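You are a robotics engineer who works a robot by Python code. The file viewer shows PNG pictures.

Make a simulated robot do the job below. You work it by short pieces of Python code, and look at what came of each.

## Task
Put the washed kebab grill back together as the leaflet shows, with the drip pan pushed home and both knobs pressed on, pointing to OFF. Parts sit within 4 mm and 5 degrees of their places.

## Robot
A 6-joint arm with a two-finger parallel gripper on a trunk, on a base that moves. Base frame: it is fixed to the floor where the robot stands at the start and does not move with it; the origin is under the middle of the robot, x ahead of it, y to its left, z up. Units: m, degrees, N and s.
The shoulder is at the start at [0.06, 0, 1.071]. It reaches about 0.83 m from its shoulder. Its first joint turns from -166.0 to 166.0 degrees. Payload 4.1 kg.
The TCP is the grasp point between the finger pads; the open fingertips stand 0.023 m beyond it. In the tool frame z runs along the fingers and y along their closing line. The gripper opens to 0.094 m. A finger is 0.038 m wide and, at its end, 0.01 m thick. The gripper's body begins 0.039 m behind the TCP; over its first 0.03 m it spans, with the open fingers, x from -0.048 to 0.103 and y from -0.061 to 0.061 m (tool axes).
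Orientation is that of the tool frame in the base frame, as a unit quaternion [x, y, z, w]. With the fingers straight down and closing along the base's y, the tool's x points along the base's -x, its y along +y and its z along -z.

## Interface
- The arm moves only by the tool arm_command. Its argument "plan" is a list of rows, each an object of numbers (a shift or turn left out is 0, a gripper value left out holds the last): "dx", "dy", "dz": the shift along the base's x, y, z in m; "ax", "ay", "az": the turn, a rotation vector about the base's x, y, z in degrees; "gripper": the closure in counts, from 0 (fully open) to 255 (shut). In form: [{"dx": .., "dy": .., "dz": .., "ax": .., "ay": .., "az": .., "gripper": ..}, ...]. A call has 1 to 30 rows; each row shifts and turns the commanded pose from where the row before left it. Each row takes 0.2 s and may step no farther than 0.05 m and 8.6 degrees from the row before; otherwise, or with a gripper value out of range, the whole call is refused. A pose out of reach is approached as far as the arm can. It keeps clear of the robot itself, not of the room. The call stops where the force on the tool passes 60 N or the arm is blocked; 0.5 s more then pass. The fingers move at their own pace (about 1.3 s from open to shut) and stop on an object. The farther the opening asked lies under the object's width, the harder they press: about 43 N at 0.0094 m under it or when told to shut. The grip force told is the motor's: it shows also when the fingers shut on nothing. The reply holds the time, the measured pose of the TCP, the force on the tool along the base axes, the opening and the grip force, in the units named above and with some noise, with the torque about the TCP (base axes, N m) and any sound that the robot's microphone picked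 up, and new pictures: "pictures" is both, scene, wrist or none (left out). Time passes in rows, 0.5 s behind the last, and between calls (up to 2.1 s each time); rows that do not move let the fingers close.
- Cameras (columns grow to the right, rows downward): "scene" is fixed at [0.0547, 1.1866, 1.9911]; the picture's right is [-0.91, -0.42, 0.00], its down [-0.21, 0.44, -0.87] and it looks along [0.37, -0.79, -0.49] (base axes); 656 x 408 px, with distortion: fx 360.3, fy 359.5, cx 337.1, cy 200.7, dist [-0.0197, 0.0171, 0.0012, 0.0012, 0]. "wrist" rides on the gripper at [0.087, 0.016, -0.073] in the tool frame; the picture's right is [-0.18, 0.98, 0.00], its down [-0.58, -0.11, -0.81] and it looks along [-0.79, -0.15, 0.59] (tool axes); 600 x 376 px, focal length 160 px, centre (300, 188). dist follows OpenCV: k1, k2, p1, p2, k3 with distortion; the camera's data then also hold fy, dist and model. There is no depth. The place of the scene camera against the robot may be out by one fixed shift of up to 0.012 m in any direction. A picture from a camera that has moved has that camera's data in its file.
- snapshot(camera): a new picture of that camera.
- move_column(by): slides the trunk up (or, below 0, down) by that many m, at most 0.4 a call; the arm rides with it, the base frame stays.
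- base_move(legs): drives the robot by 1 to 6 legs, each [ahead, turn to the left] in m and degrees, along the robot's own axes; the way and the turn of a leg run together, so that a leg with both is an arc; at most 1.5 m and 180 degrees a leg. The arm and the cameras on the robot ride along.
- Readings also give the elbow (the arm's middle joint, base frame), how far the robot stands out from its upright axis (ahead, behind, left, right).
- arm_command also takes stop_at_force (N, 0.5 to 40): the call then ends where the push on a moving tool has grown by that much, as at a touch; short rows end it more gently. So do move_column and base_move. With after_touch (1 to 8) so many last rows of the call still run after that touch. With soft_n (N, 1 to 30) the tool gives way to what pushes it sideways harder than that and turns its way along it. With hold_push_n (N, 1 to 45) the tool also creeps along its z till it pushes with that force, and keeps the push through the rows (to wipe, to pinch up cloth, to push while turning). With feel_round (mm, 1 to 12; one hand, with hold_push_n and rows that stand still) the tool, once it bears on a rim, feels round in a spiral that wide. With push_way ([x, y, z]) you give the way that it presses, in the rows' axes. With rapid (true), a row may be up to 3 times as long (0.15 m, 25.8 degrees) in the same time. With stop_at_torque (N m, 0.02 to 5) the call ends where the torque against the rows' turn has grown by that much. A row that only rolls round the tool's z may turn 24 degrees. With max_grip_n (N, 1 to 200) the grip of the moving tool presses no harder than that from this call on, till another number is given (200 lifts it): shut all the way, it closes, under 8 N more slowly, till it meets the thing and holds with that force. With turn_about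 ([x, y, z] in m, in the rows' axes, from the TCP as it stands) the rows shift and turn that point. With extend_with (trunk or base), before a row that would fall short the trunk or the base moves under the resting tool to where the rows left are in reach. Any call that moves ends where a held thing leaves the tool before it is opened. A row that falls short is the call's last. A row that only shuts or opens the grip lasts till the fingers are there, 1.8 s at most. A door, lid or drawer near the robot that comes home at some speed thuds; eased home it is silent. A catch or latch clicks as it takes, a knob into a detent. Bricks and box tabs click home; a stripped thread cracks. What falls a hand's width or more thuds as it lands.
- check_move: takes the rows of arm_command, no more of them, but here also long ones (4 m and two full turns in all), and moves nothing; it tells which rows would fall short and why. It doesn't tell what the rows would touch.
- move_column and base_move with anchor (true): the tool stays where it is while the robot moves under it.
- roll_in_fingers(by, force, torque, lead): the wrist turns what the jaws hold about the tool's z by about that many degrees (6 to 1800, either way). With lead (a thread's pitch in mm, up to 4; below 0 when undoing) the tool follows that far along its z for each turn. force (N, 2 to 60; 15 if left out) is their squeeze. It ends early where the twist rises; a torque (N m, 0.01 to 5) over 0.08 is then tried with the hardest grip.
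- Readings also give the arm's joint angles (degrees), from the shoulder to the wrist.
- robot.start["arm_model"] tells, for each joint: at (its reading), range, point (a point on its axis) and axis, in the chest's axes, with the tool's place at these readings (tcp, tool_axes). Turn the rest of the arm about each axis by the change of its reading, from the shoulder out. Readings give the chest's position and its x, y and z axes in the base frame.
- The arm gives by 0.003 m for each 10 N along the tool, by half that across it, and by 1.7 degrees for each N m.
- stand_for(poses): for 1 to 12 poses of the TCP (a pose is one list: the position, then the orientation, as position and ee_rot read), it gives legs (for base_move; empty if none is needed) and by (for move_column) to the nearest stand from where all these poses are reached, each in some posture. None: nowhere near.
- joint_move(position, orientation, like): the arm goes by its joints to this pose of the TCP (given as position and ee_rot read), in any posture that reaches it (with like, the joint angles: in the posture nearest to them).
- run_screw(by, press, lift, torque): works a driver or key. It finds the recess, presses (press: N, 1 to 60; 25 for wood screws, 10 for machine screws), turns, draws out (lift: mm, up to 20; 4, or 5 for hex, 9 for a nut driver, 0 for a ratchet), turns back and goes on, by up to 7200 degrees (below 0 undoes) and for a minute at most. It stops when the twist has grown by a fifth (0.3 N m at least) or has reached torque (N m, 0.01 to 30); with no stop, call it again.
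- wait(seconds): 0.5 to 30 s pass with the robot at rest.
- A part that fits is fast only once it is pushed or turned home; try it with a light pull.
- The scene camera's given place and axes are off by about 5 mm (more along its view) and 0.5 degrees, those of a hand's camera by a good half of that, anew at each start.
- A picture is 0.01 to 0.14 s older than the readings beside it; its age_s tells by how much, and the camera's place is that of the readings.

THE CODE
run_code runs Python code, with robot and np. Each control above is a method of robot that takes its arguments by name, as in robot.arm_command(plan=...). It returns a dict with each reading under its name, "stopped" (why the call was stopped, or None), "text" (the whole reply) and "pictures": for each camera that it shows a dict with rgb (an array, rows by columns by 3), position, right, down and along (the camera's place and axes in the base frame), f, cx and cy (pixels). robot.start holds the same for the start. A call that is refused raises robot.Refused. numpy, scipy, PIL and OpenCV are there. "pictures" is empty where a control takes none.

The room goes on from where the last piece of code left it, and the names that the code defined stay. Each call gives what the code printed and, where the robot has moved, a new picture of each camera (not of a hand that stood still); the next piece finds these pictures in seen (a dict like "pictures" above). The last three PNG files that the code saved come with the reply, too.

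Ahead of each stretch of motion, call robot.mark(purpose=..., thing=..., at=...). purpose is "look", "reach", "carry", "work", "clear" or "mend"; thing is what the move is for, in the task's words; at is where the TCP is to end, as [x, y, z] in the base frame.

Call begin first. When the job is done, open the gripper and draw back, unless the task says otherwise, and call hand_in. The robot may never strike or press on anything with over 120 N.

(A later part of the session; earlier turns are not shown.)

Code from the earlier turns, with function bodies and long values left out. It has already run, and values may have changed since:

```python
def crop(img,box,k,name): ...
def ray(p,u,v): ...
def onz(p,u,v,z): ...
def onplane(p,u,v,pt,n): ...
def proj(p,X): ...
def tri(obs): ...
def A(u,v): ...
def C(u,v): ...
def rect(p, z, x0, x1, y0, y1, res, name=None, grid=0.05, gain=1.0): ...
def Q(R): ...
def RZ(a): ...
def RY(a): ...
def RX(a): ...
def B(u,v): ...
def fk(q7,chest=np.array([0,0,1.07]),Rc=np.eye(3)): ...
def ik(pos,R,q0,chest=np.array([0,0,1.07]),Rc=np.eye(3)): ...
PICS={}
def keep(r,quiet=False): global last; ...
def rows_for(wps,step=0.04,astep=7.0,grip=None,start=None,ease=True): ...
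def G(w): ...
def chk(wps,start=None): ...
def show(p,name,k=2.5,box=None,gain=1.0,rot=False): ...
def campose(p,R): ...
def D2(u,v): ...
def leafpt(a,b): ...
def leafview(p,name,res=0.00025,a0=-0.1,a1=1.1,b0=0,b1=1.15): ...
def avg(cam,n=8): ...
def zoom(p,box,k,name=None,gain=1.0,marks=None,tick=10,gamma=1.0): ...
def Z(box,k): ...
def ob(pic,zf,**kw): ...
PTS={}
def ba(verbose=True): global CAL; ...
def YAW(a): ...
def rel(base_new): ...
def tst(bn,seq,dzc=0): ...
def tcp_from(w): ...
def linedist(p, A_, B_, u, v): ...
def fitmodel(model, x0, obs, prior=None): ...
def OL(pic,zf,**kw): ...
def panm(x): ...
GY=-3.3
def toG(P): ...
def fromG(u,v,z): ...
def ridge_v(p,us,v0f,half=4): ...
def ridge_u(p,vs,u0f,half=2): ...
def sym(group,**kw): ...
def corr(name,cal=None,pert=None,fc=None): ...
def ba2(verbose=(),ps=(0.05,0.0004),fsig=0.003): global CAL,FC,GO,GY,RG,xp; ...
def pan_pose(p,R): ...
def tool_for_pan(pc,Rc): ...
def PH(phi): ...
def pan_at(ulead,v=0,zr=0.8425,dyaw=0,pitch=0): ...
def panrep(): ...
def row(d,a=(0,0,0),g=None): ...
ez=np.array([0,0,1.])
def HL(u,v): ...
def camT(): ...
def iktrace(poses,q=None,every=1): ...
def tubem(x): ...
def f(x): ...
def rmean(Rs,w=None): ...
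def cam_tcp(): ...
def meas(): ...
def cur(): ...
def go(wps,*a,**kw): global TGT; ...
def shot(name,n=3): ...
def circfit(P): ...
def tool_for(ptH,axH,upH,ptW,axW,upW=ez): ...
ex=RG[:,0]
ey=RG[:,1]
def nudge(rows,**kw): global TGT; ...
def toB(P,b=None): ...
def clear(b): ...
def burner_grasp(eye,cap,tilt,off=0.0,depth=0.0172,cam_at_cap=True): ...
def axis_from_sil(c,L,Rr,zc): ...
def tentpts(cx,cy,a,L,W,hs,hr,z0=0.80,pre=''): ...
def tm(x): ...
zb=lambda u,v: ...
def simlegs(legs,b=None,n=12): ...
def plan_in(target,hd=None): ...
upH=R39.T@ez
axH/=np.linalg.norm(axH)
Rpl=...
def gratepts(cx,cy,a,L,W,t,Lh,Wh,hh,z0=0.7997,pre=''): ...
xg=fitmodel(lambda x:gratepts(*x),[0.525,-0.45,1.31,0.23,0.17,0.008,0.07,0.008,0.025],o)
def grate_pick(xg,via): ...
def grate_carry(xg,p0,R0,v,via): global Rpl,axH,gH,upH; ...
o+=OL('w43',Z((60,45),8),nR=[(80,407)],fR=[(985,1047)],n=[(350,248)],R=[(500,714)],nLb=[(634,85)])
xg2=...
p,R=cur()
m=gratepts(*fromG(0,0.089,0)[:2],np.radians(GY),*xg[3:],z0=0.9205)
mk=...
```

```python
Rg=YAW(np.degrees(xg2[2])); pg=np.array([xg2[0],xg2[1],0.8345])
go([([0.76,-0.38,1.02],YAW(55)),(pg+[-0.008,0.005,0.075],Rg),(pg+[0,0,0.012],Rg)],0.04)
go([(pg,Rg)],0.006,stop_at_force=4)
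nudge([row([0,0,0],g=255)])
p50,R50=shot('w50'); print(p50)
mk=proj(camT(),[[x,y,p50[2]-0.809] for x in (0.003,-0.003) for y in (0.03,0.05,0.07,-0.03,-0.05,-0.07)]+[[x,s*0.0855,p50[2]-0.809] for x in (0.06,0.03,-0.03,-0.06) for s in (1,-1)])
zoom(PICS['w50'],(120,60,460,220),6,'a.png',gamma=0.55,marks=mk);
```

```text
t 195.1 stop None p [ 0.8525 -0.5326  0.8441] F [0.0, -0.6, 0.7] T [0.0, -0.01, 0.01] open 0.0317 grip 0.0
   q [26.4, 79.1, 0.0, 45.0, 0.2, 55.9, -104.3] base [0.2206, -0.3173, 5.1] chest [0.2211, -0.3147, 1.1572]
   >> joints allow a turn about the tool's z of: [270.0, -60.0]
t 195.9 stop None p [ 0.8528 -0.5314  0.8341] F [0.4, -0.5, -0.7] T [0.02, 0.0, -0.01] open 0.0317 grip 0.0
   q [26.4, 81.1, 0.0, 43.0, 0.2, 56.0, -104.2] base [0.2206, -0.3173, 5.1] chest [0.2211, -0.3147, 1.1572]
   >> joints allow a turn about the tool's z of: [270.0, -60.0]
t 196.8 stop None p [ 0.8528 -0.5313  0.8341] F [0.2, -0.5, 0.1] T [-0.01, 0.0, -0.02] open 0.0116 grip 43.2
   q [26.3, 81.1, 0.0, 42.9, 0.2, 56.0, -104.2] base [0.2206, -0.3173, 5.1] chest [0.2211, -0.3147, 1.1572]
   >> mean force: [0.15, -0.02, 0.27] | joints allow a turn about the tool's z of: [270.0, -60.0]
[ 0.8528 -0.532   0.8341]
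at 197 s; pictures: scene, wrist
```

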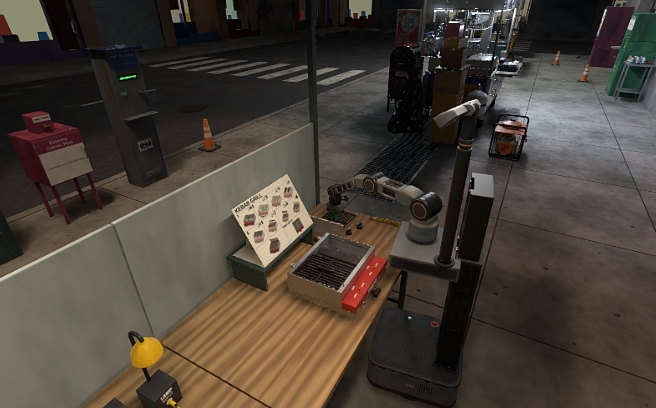

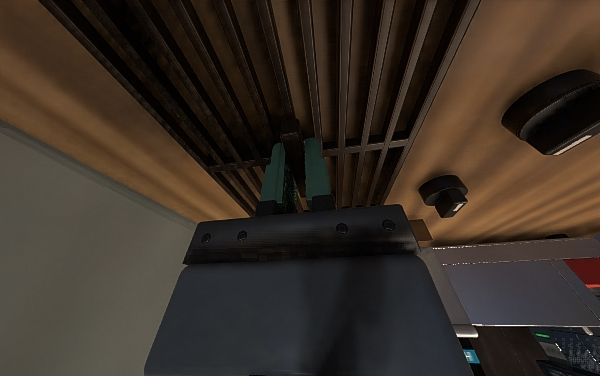

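```python
grate_carry(xg2,p50,R50,-0.089,[(p50+[-0.012,0,0.08],R50),([0.77,-0.50,1.0],RZ(-14)@R50),([0.665,-0.33,1.014],RZ(-52)@R50)])
p,R=shot('w51'); print(toG(p+R@gH),toG(p+R@(gH+0.115*axH)))
mk=proj(camT(),[[x,y,0.0341-0.0087] for x in (0.003,-0.003) for y in (0.03,0.05,0.07)])
zoom(PICS['w51'],(320,130,420,165),14,'b.png',gamma=0.55,marks=mk)
mk=[fromG(u,-0.1776,0.935) for u in (-0.06,-0.03,0,0.05,0.1)]+[fromG(0.118,v,0.935) for v in (0.17,0.14,0.1,0.05)]+[fromG(u,0,0.928) for u in (-0.06,-0.03,0,0.05,0.1)]+[PTS['pegBL'],PTS['sockL']]+[m[k] for k in ('hnL','hnR','hfL','hfR')]
zoom(PICS['w51'],(60,0,600,240),3,'a.png',gamma=0.6,marks=proj(corr('w51'),mk));
```

```text
[0.0002 0.     0.0344] [-0.0023 -0.0014 -1.    ]
t 200.9 stop None p [ 0.6237 -0.1166  0.9865] F [-0.5, 0.5, -11.2] T [0.0, -0.01, 0.01] open 0.0114 grip 43.4
   q [-24.3, 26.4, 0.0, 119.0, -0.1, 34.5, 32.8] base [0.2206, -0.3173, 5.1] chest [0.2213, -0.3144, 1.1572]
   >> joints allow a turn about the tool's z of: [140.0, -200.0]
[ 0.0002 -0.0889  0.9518] [ 0.1152 -0.0889  0.9517]
at 201 s; pictures: scene, wrist, b.png, a.png
```

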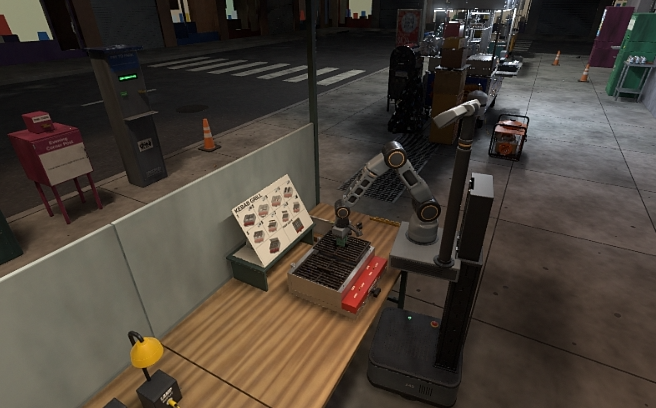

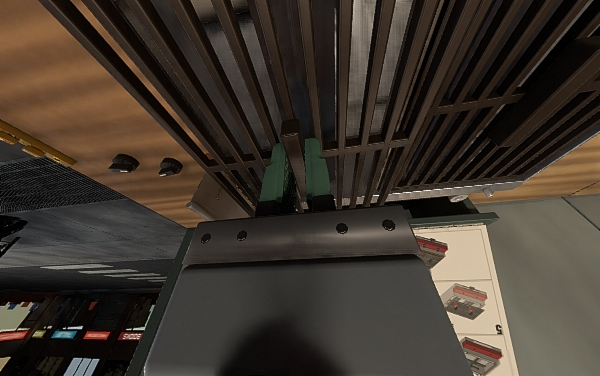

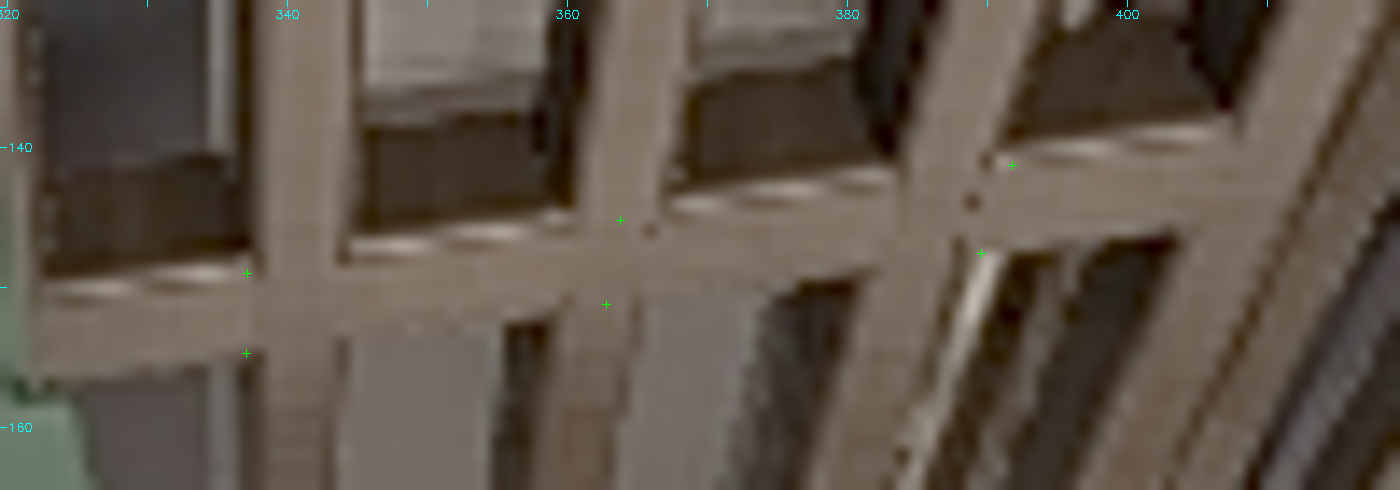

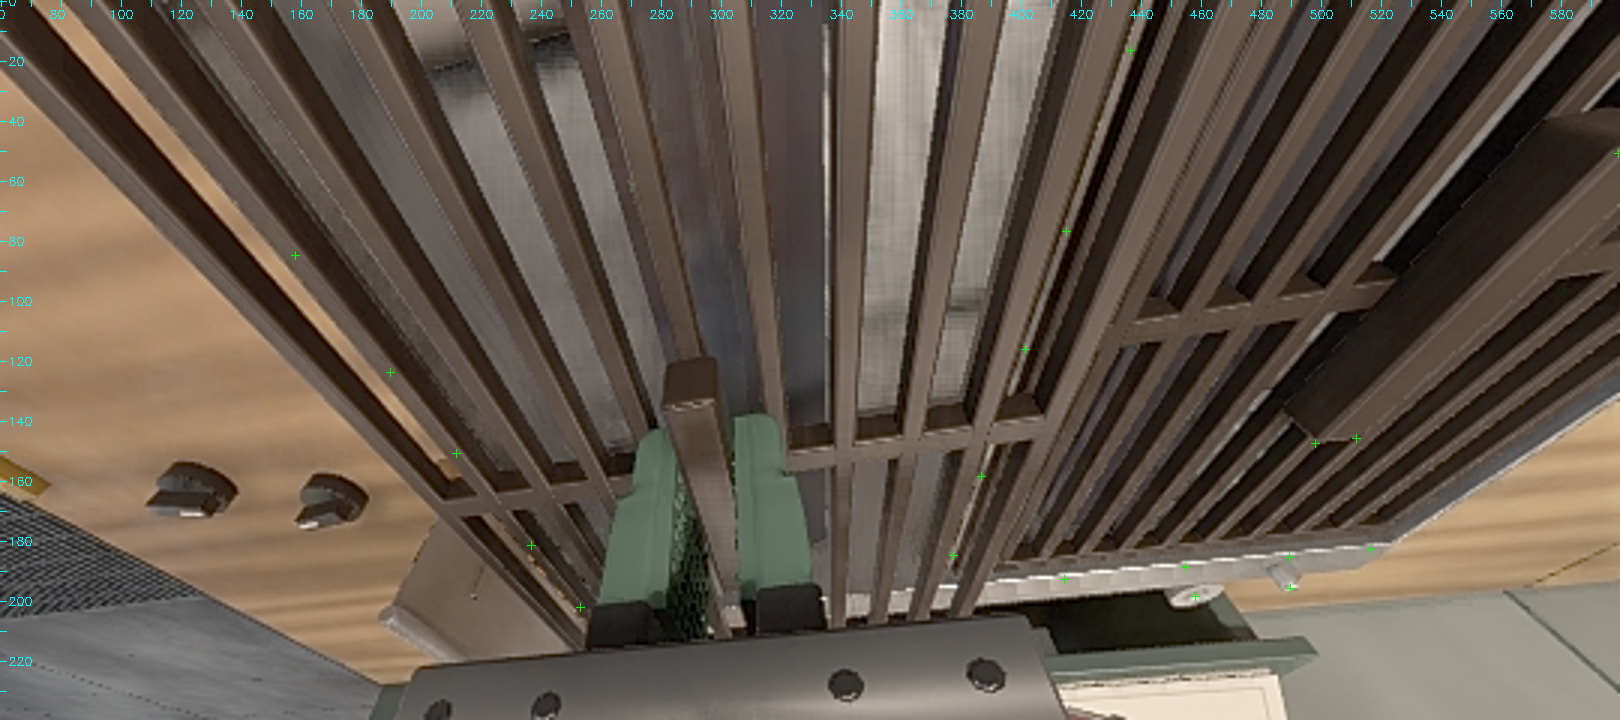

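```python
pe,_=tool_for(gH,axH,upH,fromG(0.0002,-0.089,0.912),ex)
go([(pe,Rpl)],0.007,stop_at_force=9)
p,R=shot('w52'); print(toG(p+R@gH),toG(p+R@(gH+0.115*axH)))
```

```text
t 203.1 stop stopped in row 7: the force on the tool changed by as much as was asked; the commanded pose now lies on the row's line, as far along as the tool got p [ 0.6236 -0.1177  0.9564] F [-0.8, -1.2, -6.2] T [-0.17, -0.19, -0.06] open 0.0119 grip 42.8
   q [-24.3, 30.9, 0.0, 118.8, -0.1, 30.0, 32.8] base [0.2206, -0.3173, 5.1] chest [0.2214, -0.3144, 1.1571]
   >> joints allow a turn about the tool's z of: [140.0, -200.0] | stopped in row 7: the force on the tool changed by as much as was asked; the commanded pose now lies on the row's line, as far along as the tool got
[ 0.0005 -0.0894  0.9215] [ 0.1155 -0.0893  0.9217]
at 203 s; pictures: scene, wrist
```

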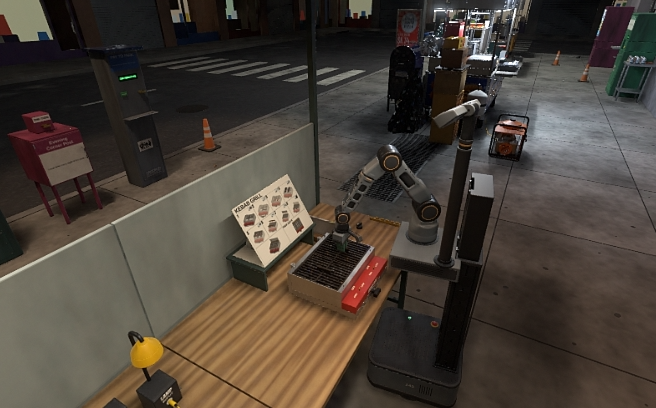

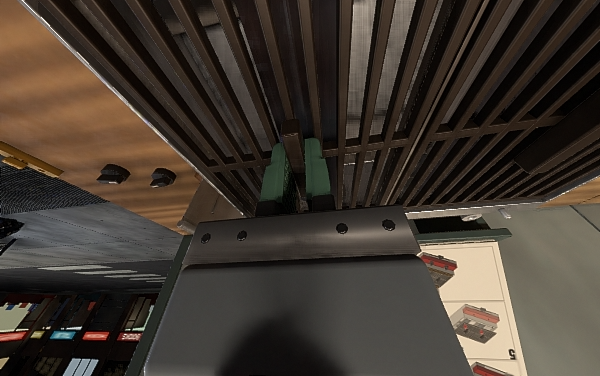

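```python
nudge([row(-0.002*ez),row(0*ez,g=G(0.04)),row(0*ez),row(0*ez)])
zoom(PICS['w31'],(0,0,290,200),6,'a.png',gamma=0.7)
zoom(PICS['w44'],(420,0,600,240),5,'b.png',gamma=0.6)
zoom(PICS['w32'],(0,170,150,250),10,'c.png',gamma=0.6);
```

```text
t 204.4 stop None p [ 0.6236 -0.1162  0.9557] F [-0.1, 1.8, 6.4] T [-0.01, 0.12, 0.02] open 0.0395 grip 0.0
   q [-24.4, 31.1, 0.0, 118.8, -0.1, 30.1, 32.9] base [0.2206, -0.3173, 5.1] chest [0.2208, -0.3145, 1.1572]
   >> mean force: [-0.18, 2.02, 5.56] | joints allow a turn about the tool's z of: [140.0, -200.0]
at 204 s; pictures: scene, wrist, a.png, b.png, c.png
```

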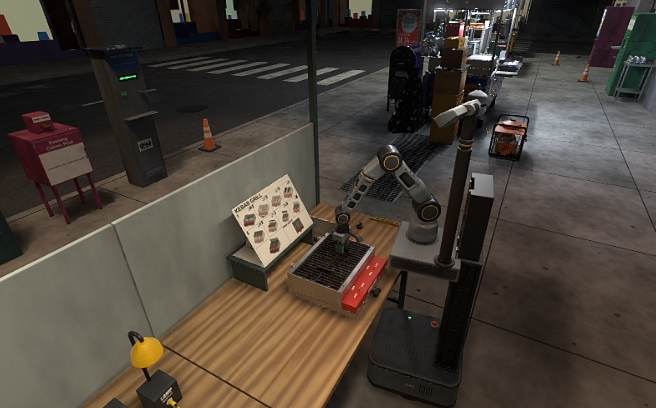

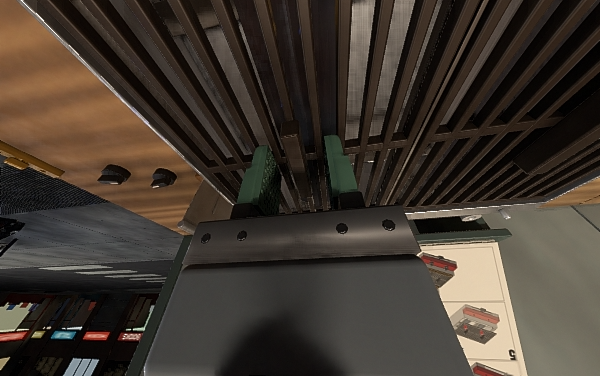

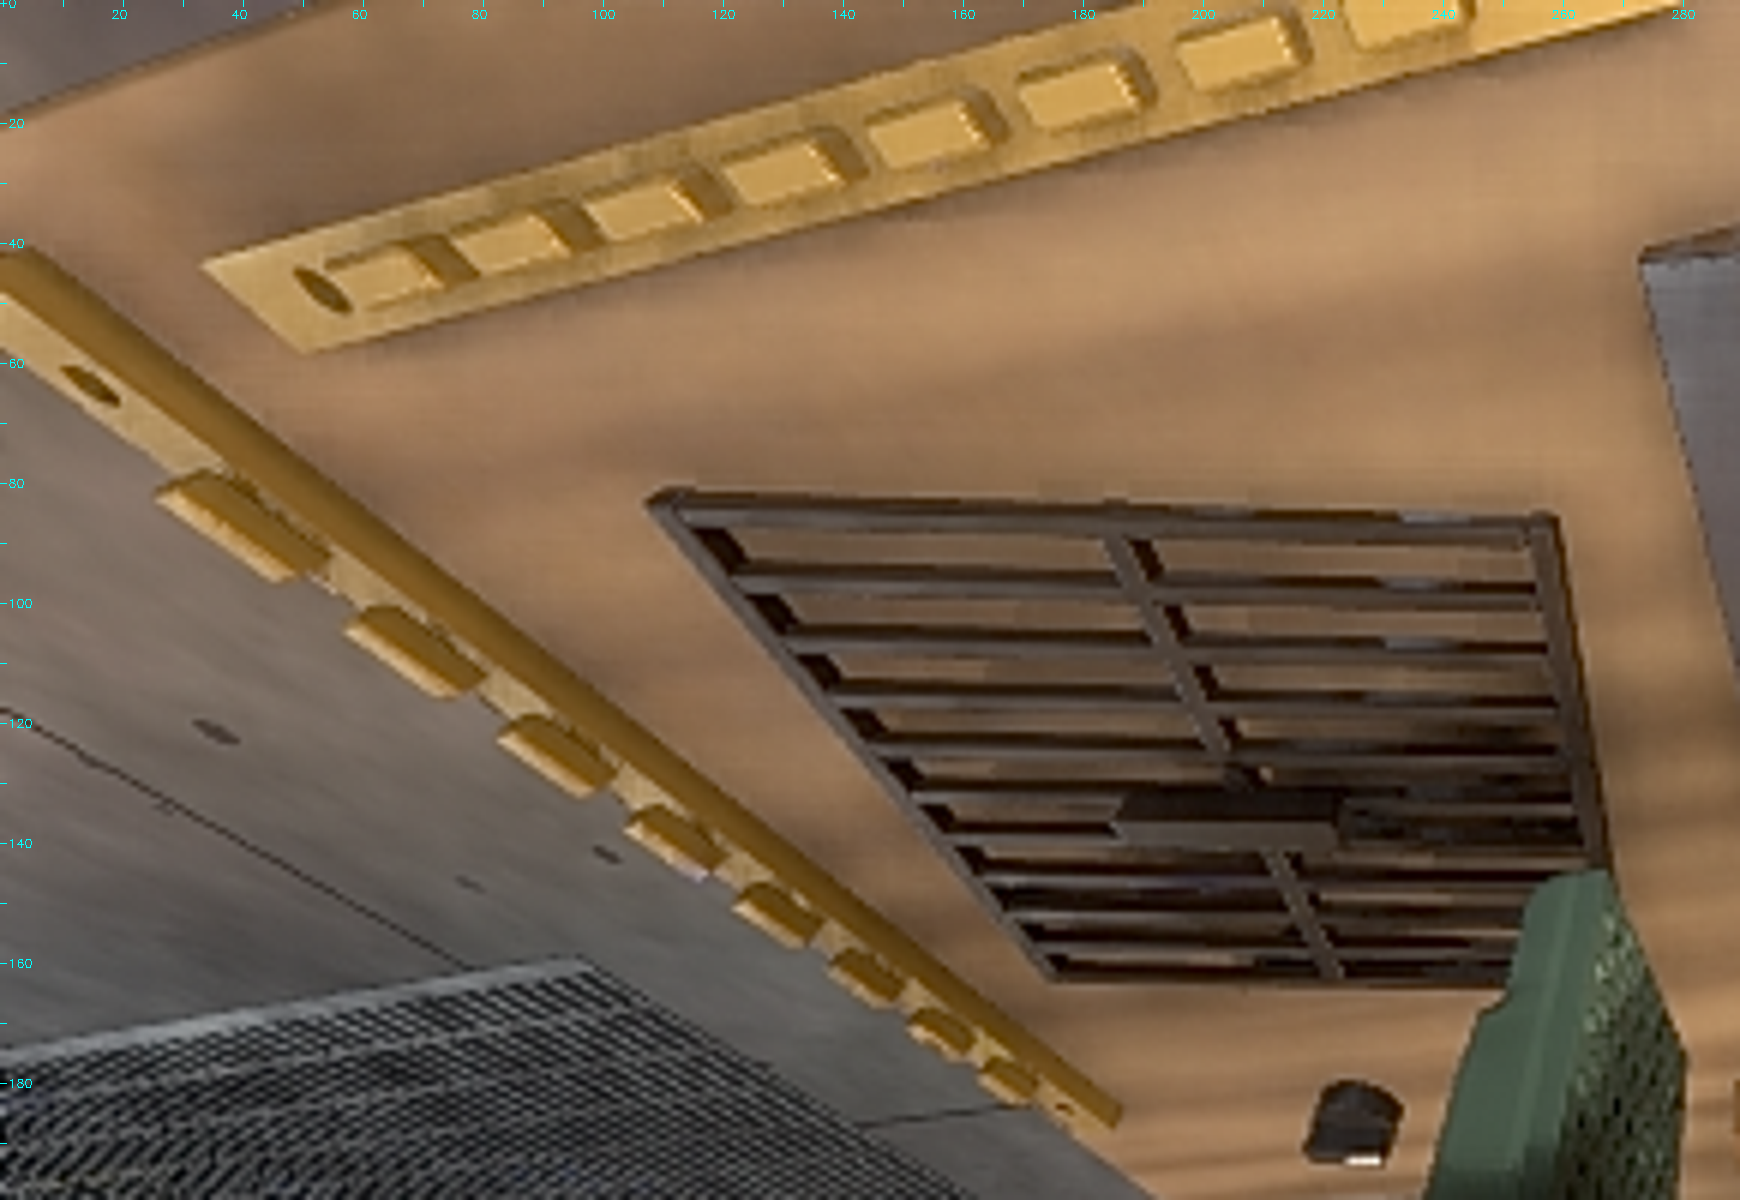

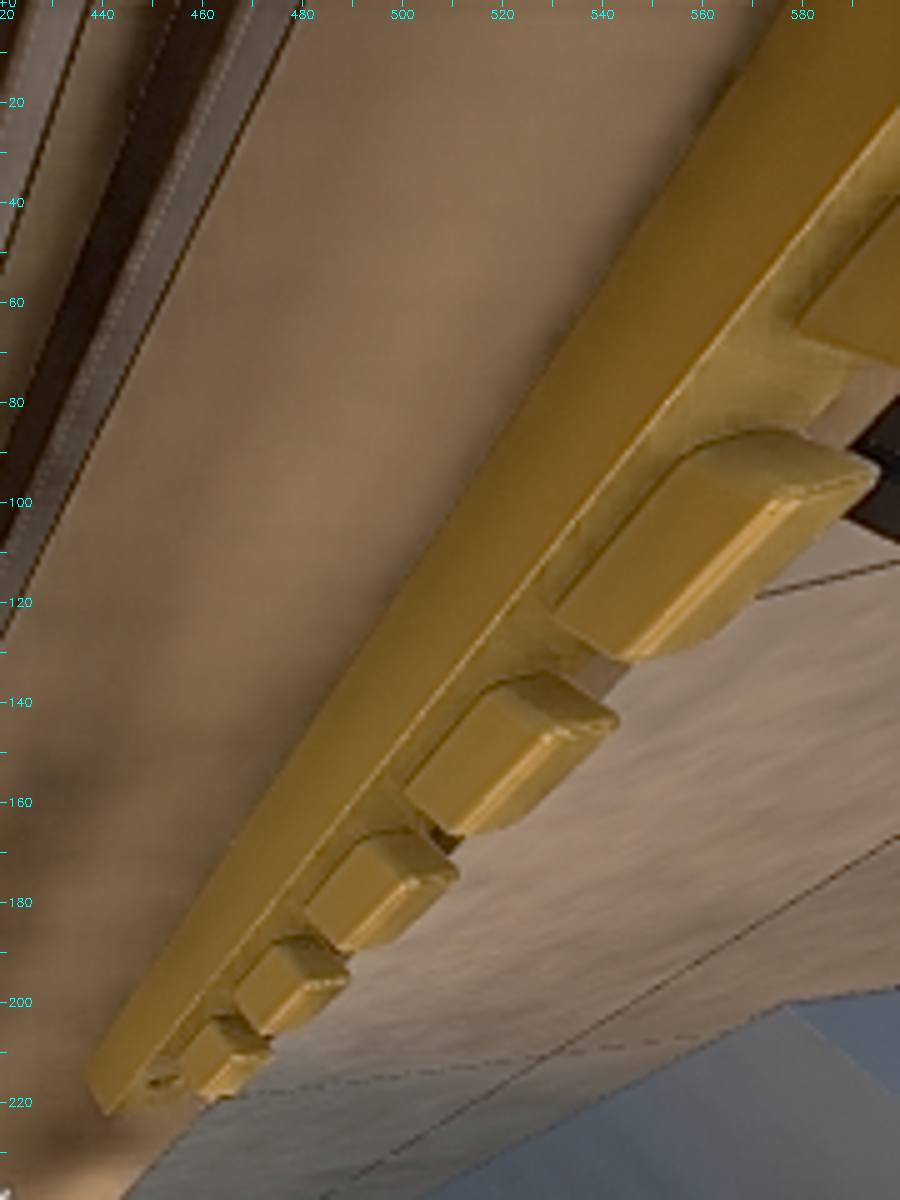

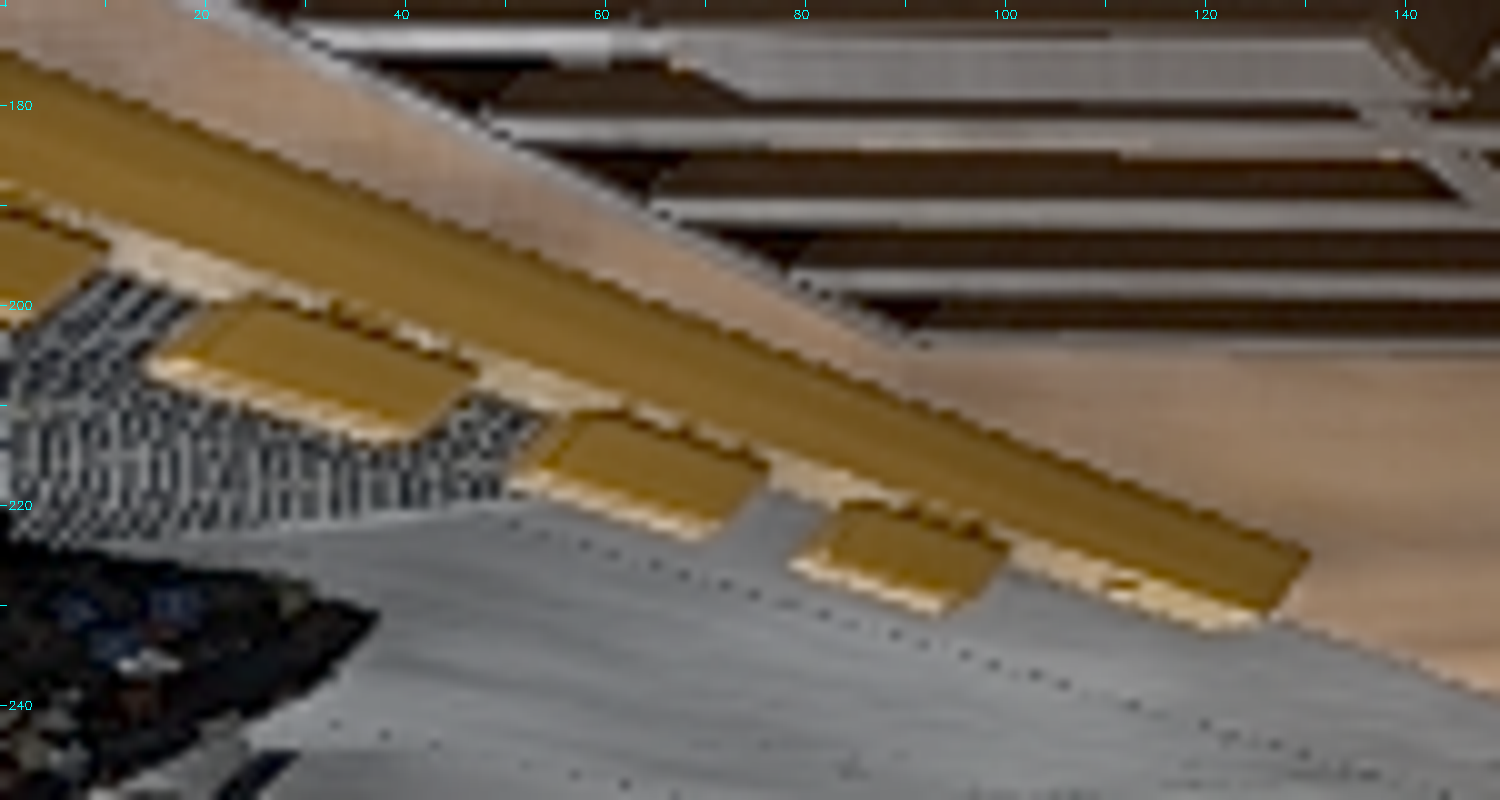

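```python
def rackpts(cx,cy,a,D,L,W,h,z0=0.7997,pre=''):
    R=RZ(np.degrees(a)); P=lambda u,v,z:np.array([cx,cy,z0+z])+R@[u,v,0]; m={}
    for e,su in (('n',-1),('f',1)):
        m[pre+e+'h']=P(su*D/2,0,h)
        for s,sv in (('L',1),('R',-1)):
            m[pre+e+s]=P(su*L/2,sv*W/2,h); m[pre+e+s+'b']=P(su*L/2,sv*W/2,0)
    for s,sv in (('L',1),('R',-1)): m[pre+s]=(P(-1,sv*W/2,h),P(1,sv*W/2,h)); m[pre+s+'b']=(P(-1,sv*W/2,0),P(1,sv*W/2,0))
    return m
def rm(x):
    m=rackpts(*x[:3],*x[6:10],pre='A'); m.update(rackpts(*x[3:6],*x[6:10],pre='B')); return m
# A: rack along y (its x towards +y), B: rack along x
ork=OL('w31',Z((0,0),6),Anh=[(322,291)],AnL=[(201,266)],AnR=[(308,355)],AR=[(1000,181),(1600,28)],AL=[(900,68)],Bnh=[(91,385)],Bfh=[(1064,1108)],BfLb=[(1124,1109)],BLb=[(300,456)])
ork+=OL('w1',Z((100,0),6),Afh=[(1062,233)],Anh=[(364,336)],Bnh=[(201,376)])
ork+=OL('w43',Z((150,0),6),Bfh=[(168,35)],BfR=[(67,42)],BfL=[(143,144)],Afh=[(1513,878)])
ork+=OL('w22',Z((150,0),7),Bfh=[(1349,759)],BfR=[(1418,717)],BfLb=[(1378,667)])
ork+=OL('w44',Z((420,0),5),Afh=[(161,1081)],AR=[(800,232),(400,762)],ARb=[(700,118),(300,708)],AfR=[(108,1117)])
ork+=OL('w32',Z((0,170),10),Bfh=[(1123,587)],BfLb=[(1310,554)],BfL=[(1265,617)],BLb=[(400,200)])
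ork+=OL('w14',Z((0,0),7),Afh=[(111,235)])
xr=fitmodel(rm,[0.375,-0.414,1.495,0.50,-0.64,-0.05,0.28,0.32,0.02,0.012],ork); print(np.degrees(xr[2]),np.degrees(xr[5]))
Rr=YAW(np.degrees(xr[5])); pr=np.array([xr[3],xr[4],0.826])
robot.mark(purpose="reach",thing="skewer rack",at=pr.tolist())
p,R=cur()
go([(p+[0,0,0.04],R),([0.58,-0.35,1.02],Rr),(pr+[-0.03,0.02,0.14],Rr),(pr+[-0.02,0,0.075],Rr)],0.04)
shot('w53'); mB=rackpts(*xr[3:6],*xr[6:10])
zoom(PICS['w53'],(220,0,380,220),5,'a.png',gamma=0.7,marks=proj(corr('w53'),[mB['nL']*t+mB['fL']*(1-t) for t in np.linspace(0,1,12)]+[mB['nR']*t+mB['fR']*(1-t) for t in np.linspace(0,1,12)]+[mB['fh']]));
```

```text
x [ 0.3773 -0.414   1.4971  0.5047 -0.6338 -0.0382  0.2783  0.3166  0.0162  0.0136] 
sd [0.0001 0.0005 0.0012 0.0003 0.0004 0.0025 0.0006 0.0008 0.0003 0.0002] 
res [ 0.5  0.3 -0.2 -0.5 -0.1  0.2  0.1 -0.  -0.4 -0.3 -0.1  0.6 -0.2  0.4 -0.5  0.1  0.3  0.3  0.9  0.3  0.6  0.  -0.2  0.6 -0.1 -0.3  0.1 -0.2  0.1
 -0.5  0.2 -0.8 -0.  -0.3 -0.9 -0.8  0.5  0.4  0.  -2.6  1.3  3.4 -0.6 -0.3 -0.7 -0.  -0.1 -0.  -0.   0.4 -1.  -1.6  0.9]
85.77704723272113 -2.190033874929085
t 208.4 stop None p [ 0.4845 -0.6334  0.9013] F [0.1, -0.1, 0.3] T [-0.01, 0.01, 0.0] open 0.04 grip 0.0
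   q [63.0, 38.7, 0.0, 119.6, 0.5, 21.8, -56.1] base [0.2206, -0.3173, 5.1] chest [0.2211, -0.3148, 1.1572]
   >> joints allow a turn about the tool's z of: [230.0, -110.0]
at 208 s; pictures: scene, wrist, a.png
```

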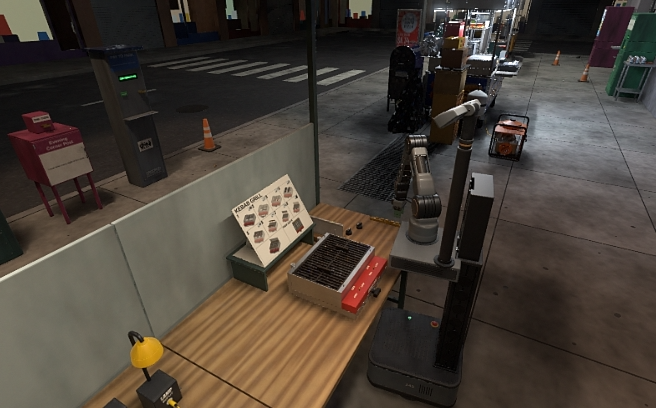

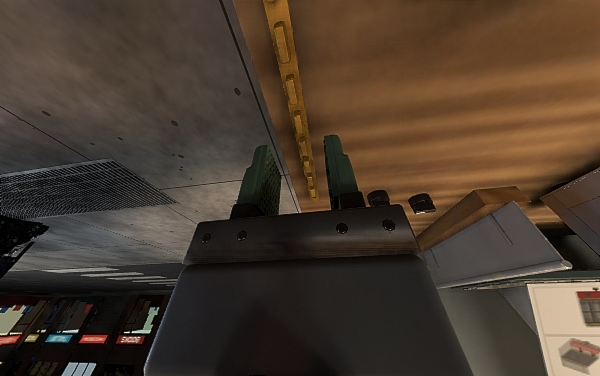

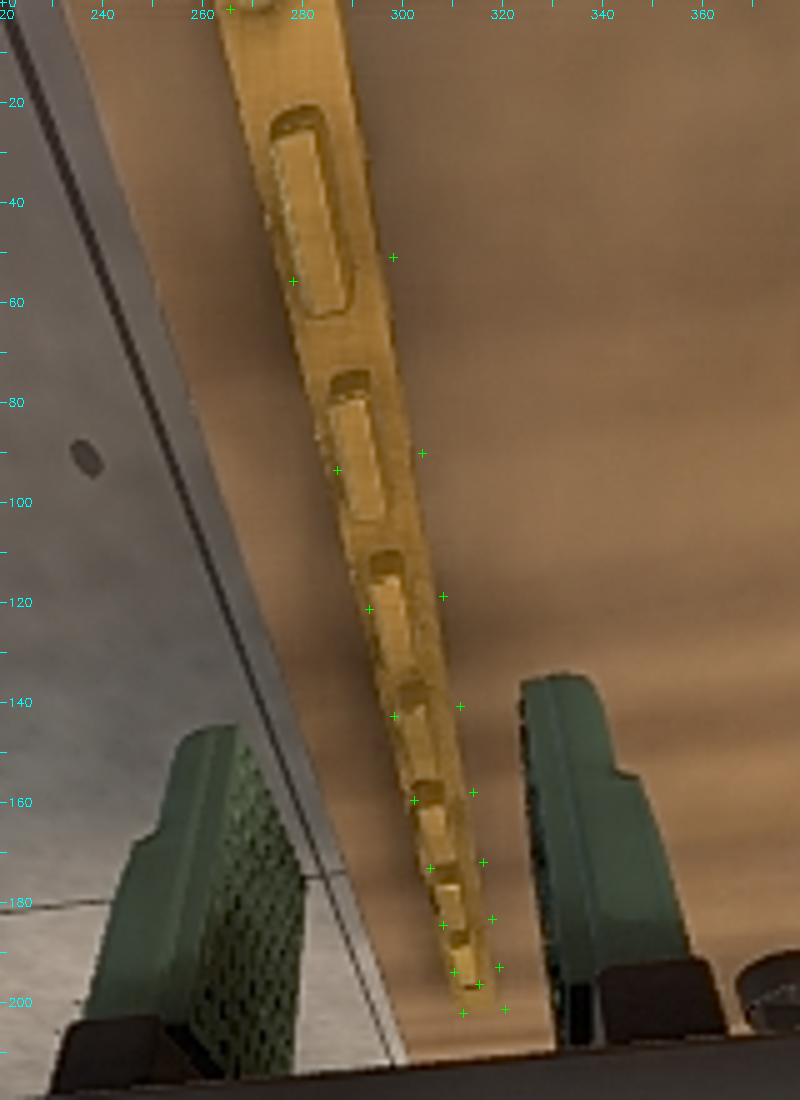

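```python
print(cur()); print(xr); print(pr); print({k:np.round(v,4) for k,v in PTS.items()})
```

```text
(array([ 0.4849, -0.6336,  0.9012]), array([[-0.9992,  0.0388,  0.001 ],
       [ 0.0388,  0.9992,  0.0012],
       [-0.001 ,  0.0013, -1.    ]]))
[ 0.3773 -0.414   1.4971  0.5047 -0.6338 -0.0382  0.2783  0.3166  0.0162  0.0136]
[ 0.5047 -0.6338  0.826 ]
{'redFL': array([0.4346, 0.1627, 0.8827]), 'redFR': array([ 0.4143, -0.1961,  0.8827]), 'redBL': array([0.5014, 0.1593, 0.8827]), 'redBR': array([ 0.481 , -0.2002,  0.8827]), 'topFL': array([0.5025, 0.1593, 0.9342]), 'topFR': array([ 0.4822, -0.2004,  0.9342]), 'inFL': array([0.5212, 0.1557, 0.9342]), 'stemL': array([0.4586, 0.0615, 0.8956]), 'pegFL': array([0.5094, 0.1192, 0.9452]), 'pegFR': array([ 0.4935, -0.1613,  0.9452]), 'panNL': array([0.5737, 0.4503, 0.8223]), 'panFL': array([0.886 , 0.4326, 0.8246]), 'bpegR': array([ 0.7096, -0.1129,  0.8695]), 'bpegL': array([0.7187, 0.0467, 0.8695]), 'sockR': array([ 0.7686, -0.1563,  0.9348]), 'lampc': array([0.9437, 0.7349, 0.7954]), 'topBR': array([ 0.7545, -0.2158,  0.9342]), 'topBL': array([0.7748, 0.1439, 0.9342]), 'seamEnd': array([1.1431, 0.6263, 0.7834]), 'redbotL': array([0.4346, 0.1614, 0.8444]), 'tentLn': array([1.0025, 0.4618, 0.8012]), 'offL': array([0.4885, 0.0606, 0.8829]), 'offR': array([ 0.4794, -0.1008,  0.8829]), 'highL': array([0.4624, 0.0983, 0.8829]), 'lowL': array([0.4576, 0.0257, 0.8844]), 'lowR': array([ 0.4482, -0.1342,  0.8846]), 'highR': array([ 0.4526, -0.0622,  0.885 ]), 'tabc': array([ 0.3295, -0.6602,  0.7966]), 'r1hL': array([ 0.3871, -0.2759,  0.8125]), 'r1hR': array([ 0.3664, -0.555 ,  0.8125]), 'r2hN': array([ 0.3658, -0.633 ,  0.81  ]), 'g1a': array([ 0.414 , -0.5403,  0.8053]), 'g1b': array([ 0.4735, -0.3198,  0.8029]), 'g1c': array([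 0.6393, -0.3655,  0.8042]), 'g1d': array([ 0.5774, -0.585 ,  0.8095]), 't2a': array([ 0.4293, -0.2785,  0.8004]), 't2b': array([ 0.431 , -0.2226,  0.8029]), 't2r': array([ 0.6567, -0.2639,  0.8272]), 'g2b': array([ 0.7767, -0.4077,  0.8089]), 'knobAw': array([ 0.7226, -0.4462,  0.8312]), 'knobBw': array([ 0.7001, -0.5199,  0.8246]), 'holdNL': array([ 0.7151, -0.2736,  0.802 ]), 'holdNR': array([ 0.7137, -0.3444,  0.7982]), 'sockL': array([0.7822, 0.0832, 0.9348]), 'pegBL': array([0.7635, 0.1048, 0.9452]), 'inBL': array([0.7558, 0.1424, 0.9342]), 'panFR': array([0.8795, 0.2415, 0.8214]), 'panNR': array([0.5646, 0.2584, 0.8205]), 'standc': array([0.8764, 0.1905, 0.9319]), 'b1cap': array([0.6668, 0.2027, 0.8238]), 'b1eye': array([0.4967, 0.2029, 0.8037]), 'leafBL': array([0.88  , 0.1662, 0.9421]), 'stemR': array([ 0.4496, -0.0983,  0.8956]), 'pegBR': array([ 0.7476, -0.1757,  0.9452])}
at 208 s; pictures: none, as the robot has not moved
```

```python
c=corr('w53')
m=rackpts(*xr[3:6],*xr[6:])
pts=[v for k,v in m.items() if not isinstance(v,tuple)]
zoom(PICS['w53'],(0,0,600,376),3,'a.png',marks=proj(c,pts))
s=avg('scene',3); PICS['s_now']=s
zoom(s,(0,0,656,408),2,'b.png')
```

```text
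at 208 s; pictures: a.png, b.png
```

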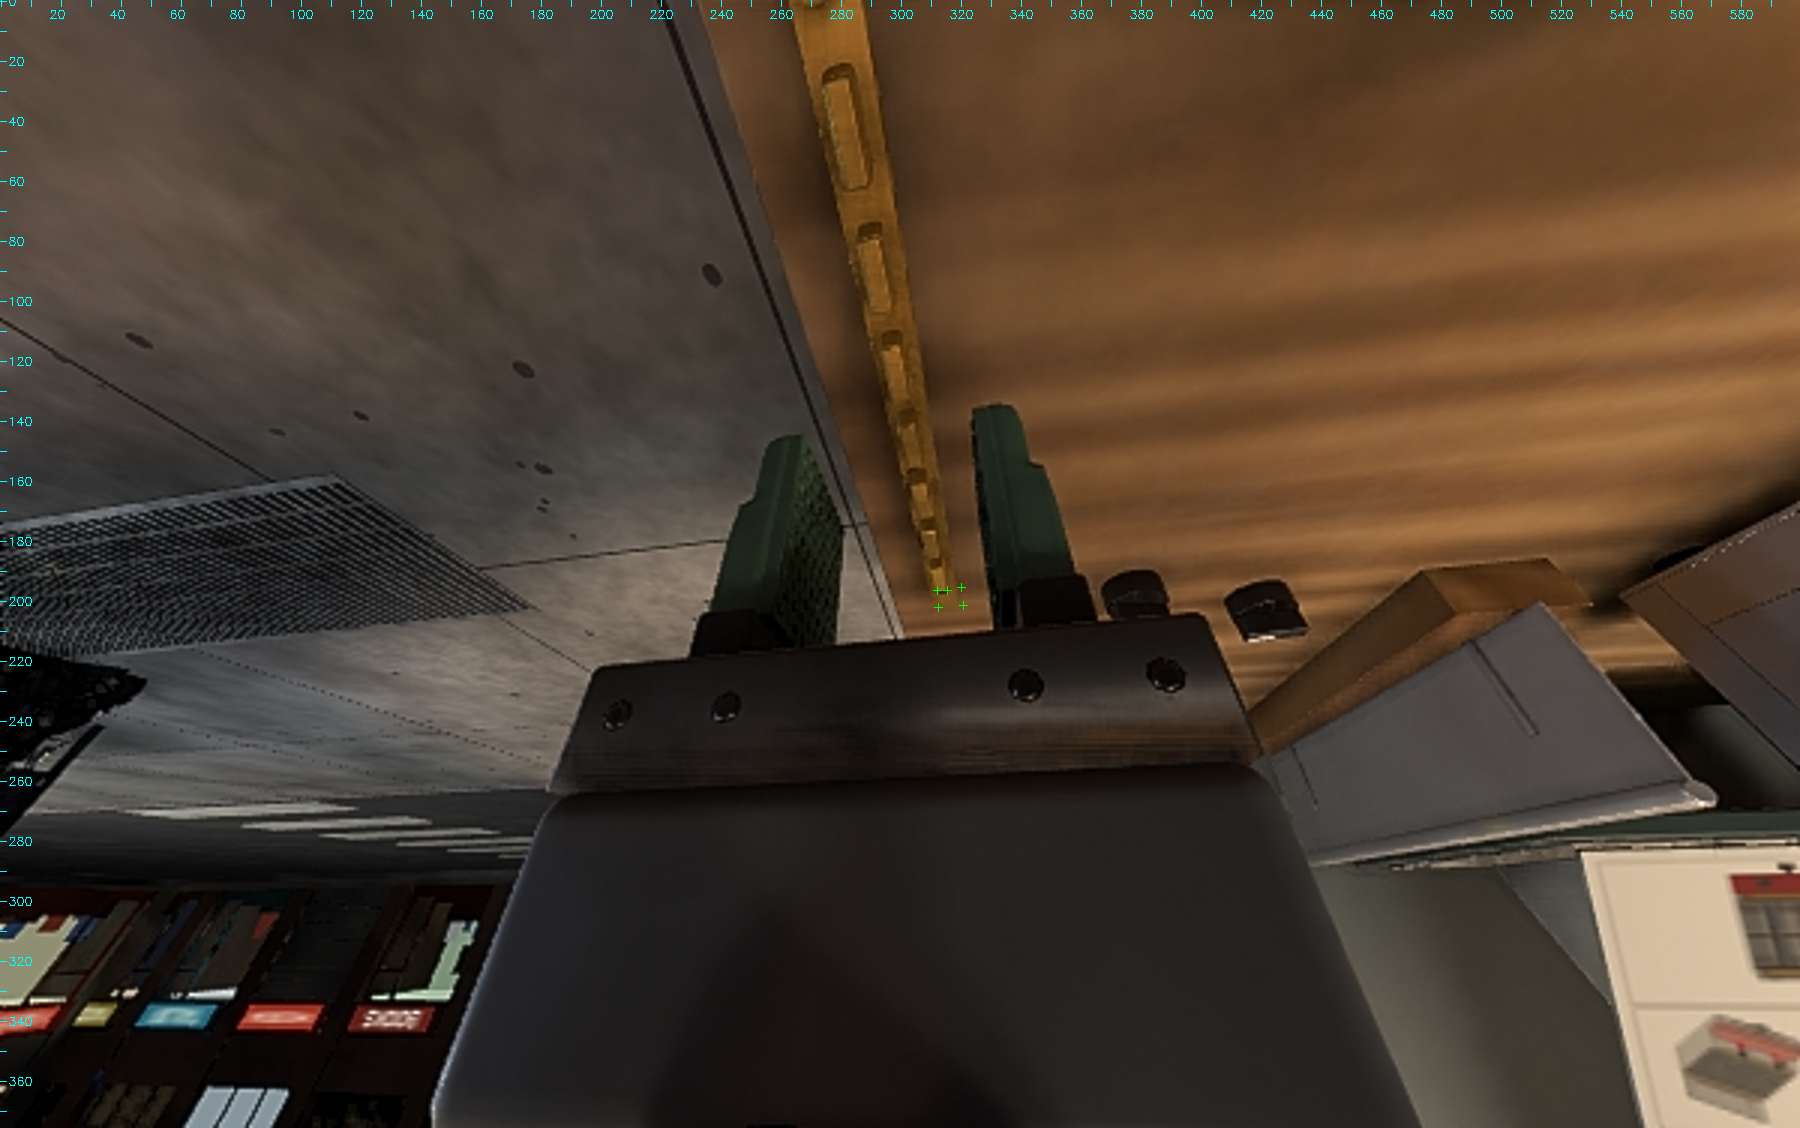

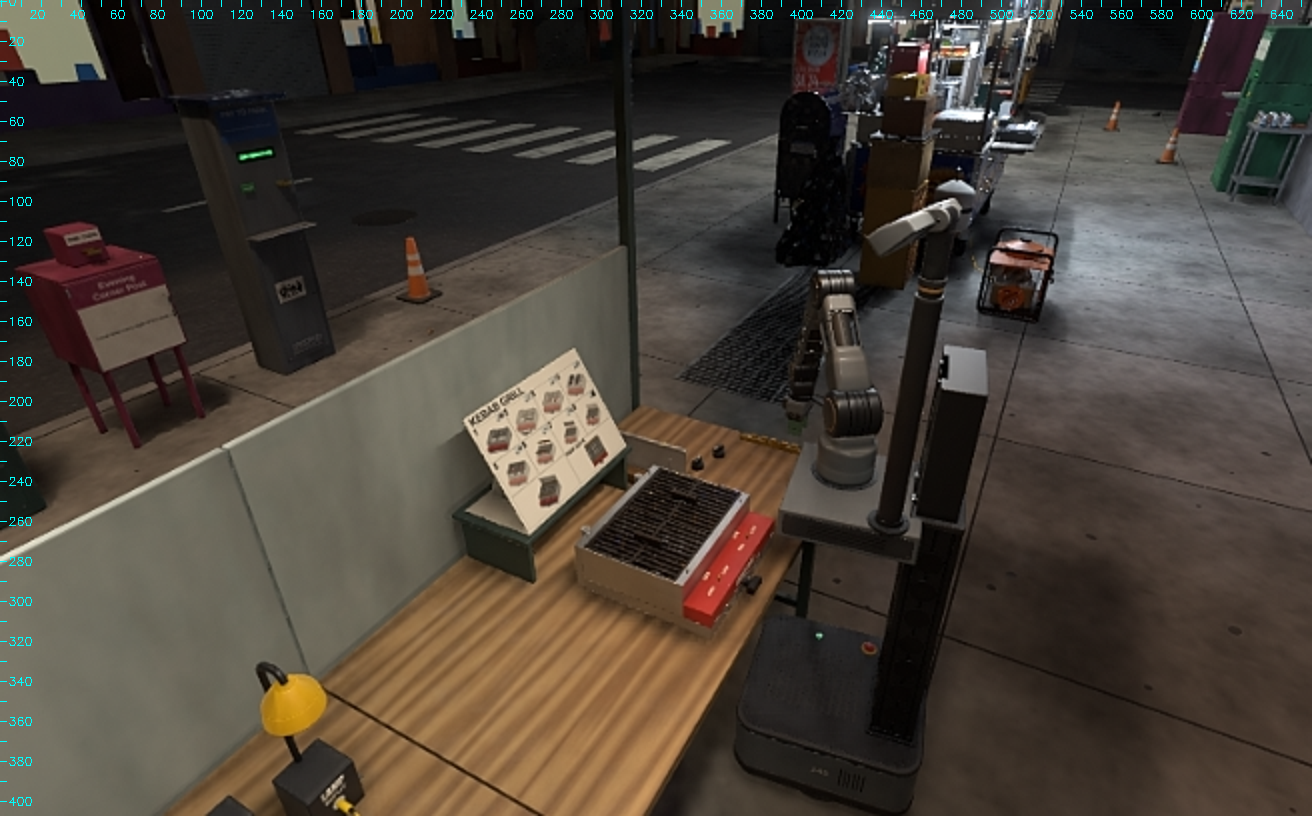

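```python
zoom(PICS['w53'],(240,0,340,110),10,'a.png',gamma=0.8,marks=proj(c,pts))
zoom(PICS['w53'],(270,100,350,210),10,'b.png',gamma=0.8,marks=proj(c,pts))
print(proj(c,pts))
print([ (k,np.round(v['tcp'][0],3)) for k,v in PICS.items() if 'tcp' in v and k>='w44' and len(k)==3])
```

```text
[[ 253.0467 -130.7695]
 [ 252.2639 -257.5186]
 [ 257.9033 -229.7447]
 [ 210.6355 -235.4726]
 [ 221.069  -211.2793]
 [ 315.3799  196.4303]
 [ 320.5735  201.3071]
 [ 319.9992  195.3973]
 [ 312.2331  202.1353]
 [ 311.8714  196.2465]]
[('w44', array([ 0.525, -0.451,  0.834])), ('w45', array([0.634, 0.06 , 0.986])), ('w46', array([0.634, 0.061, 0.965])), ('w47', array([0.631, 0.061, 0.956])), ('w48', array([0.632, 0.061, 0.954])), ('w49', array([ 0.625, -0.02 ,  1.039])), ('w50', array([ 0.853, -0.532,  0.834])), ('w51', array([ 0.624, -0.117,  0.986])), ('w52', array([ 0.624, -0.118,  0.956])), ('w53', array([ 0.485, -0.634,  0.901]))]
at 208 s; pictures: a.png, b.png
```

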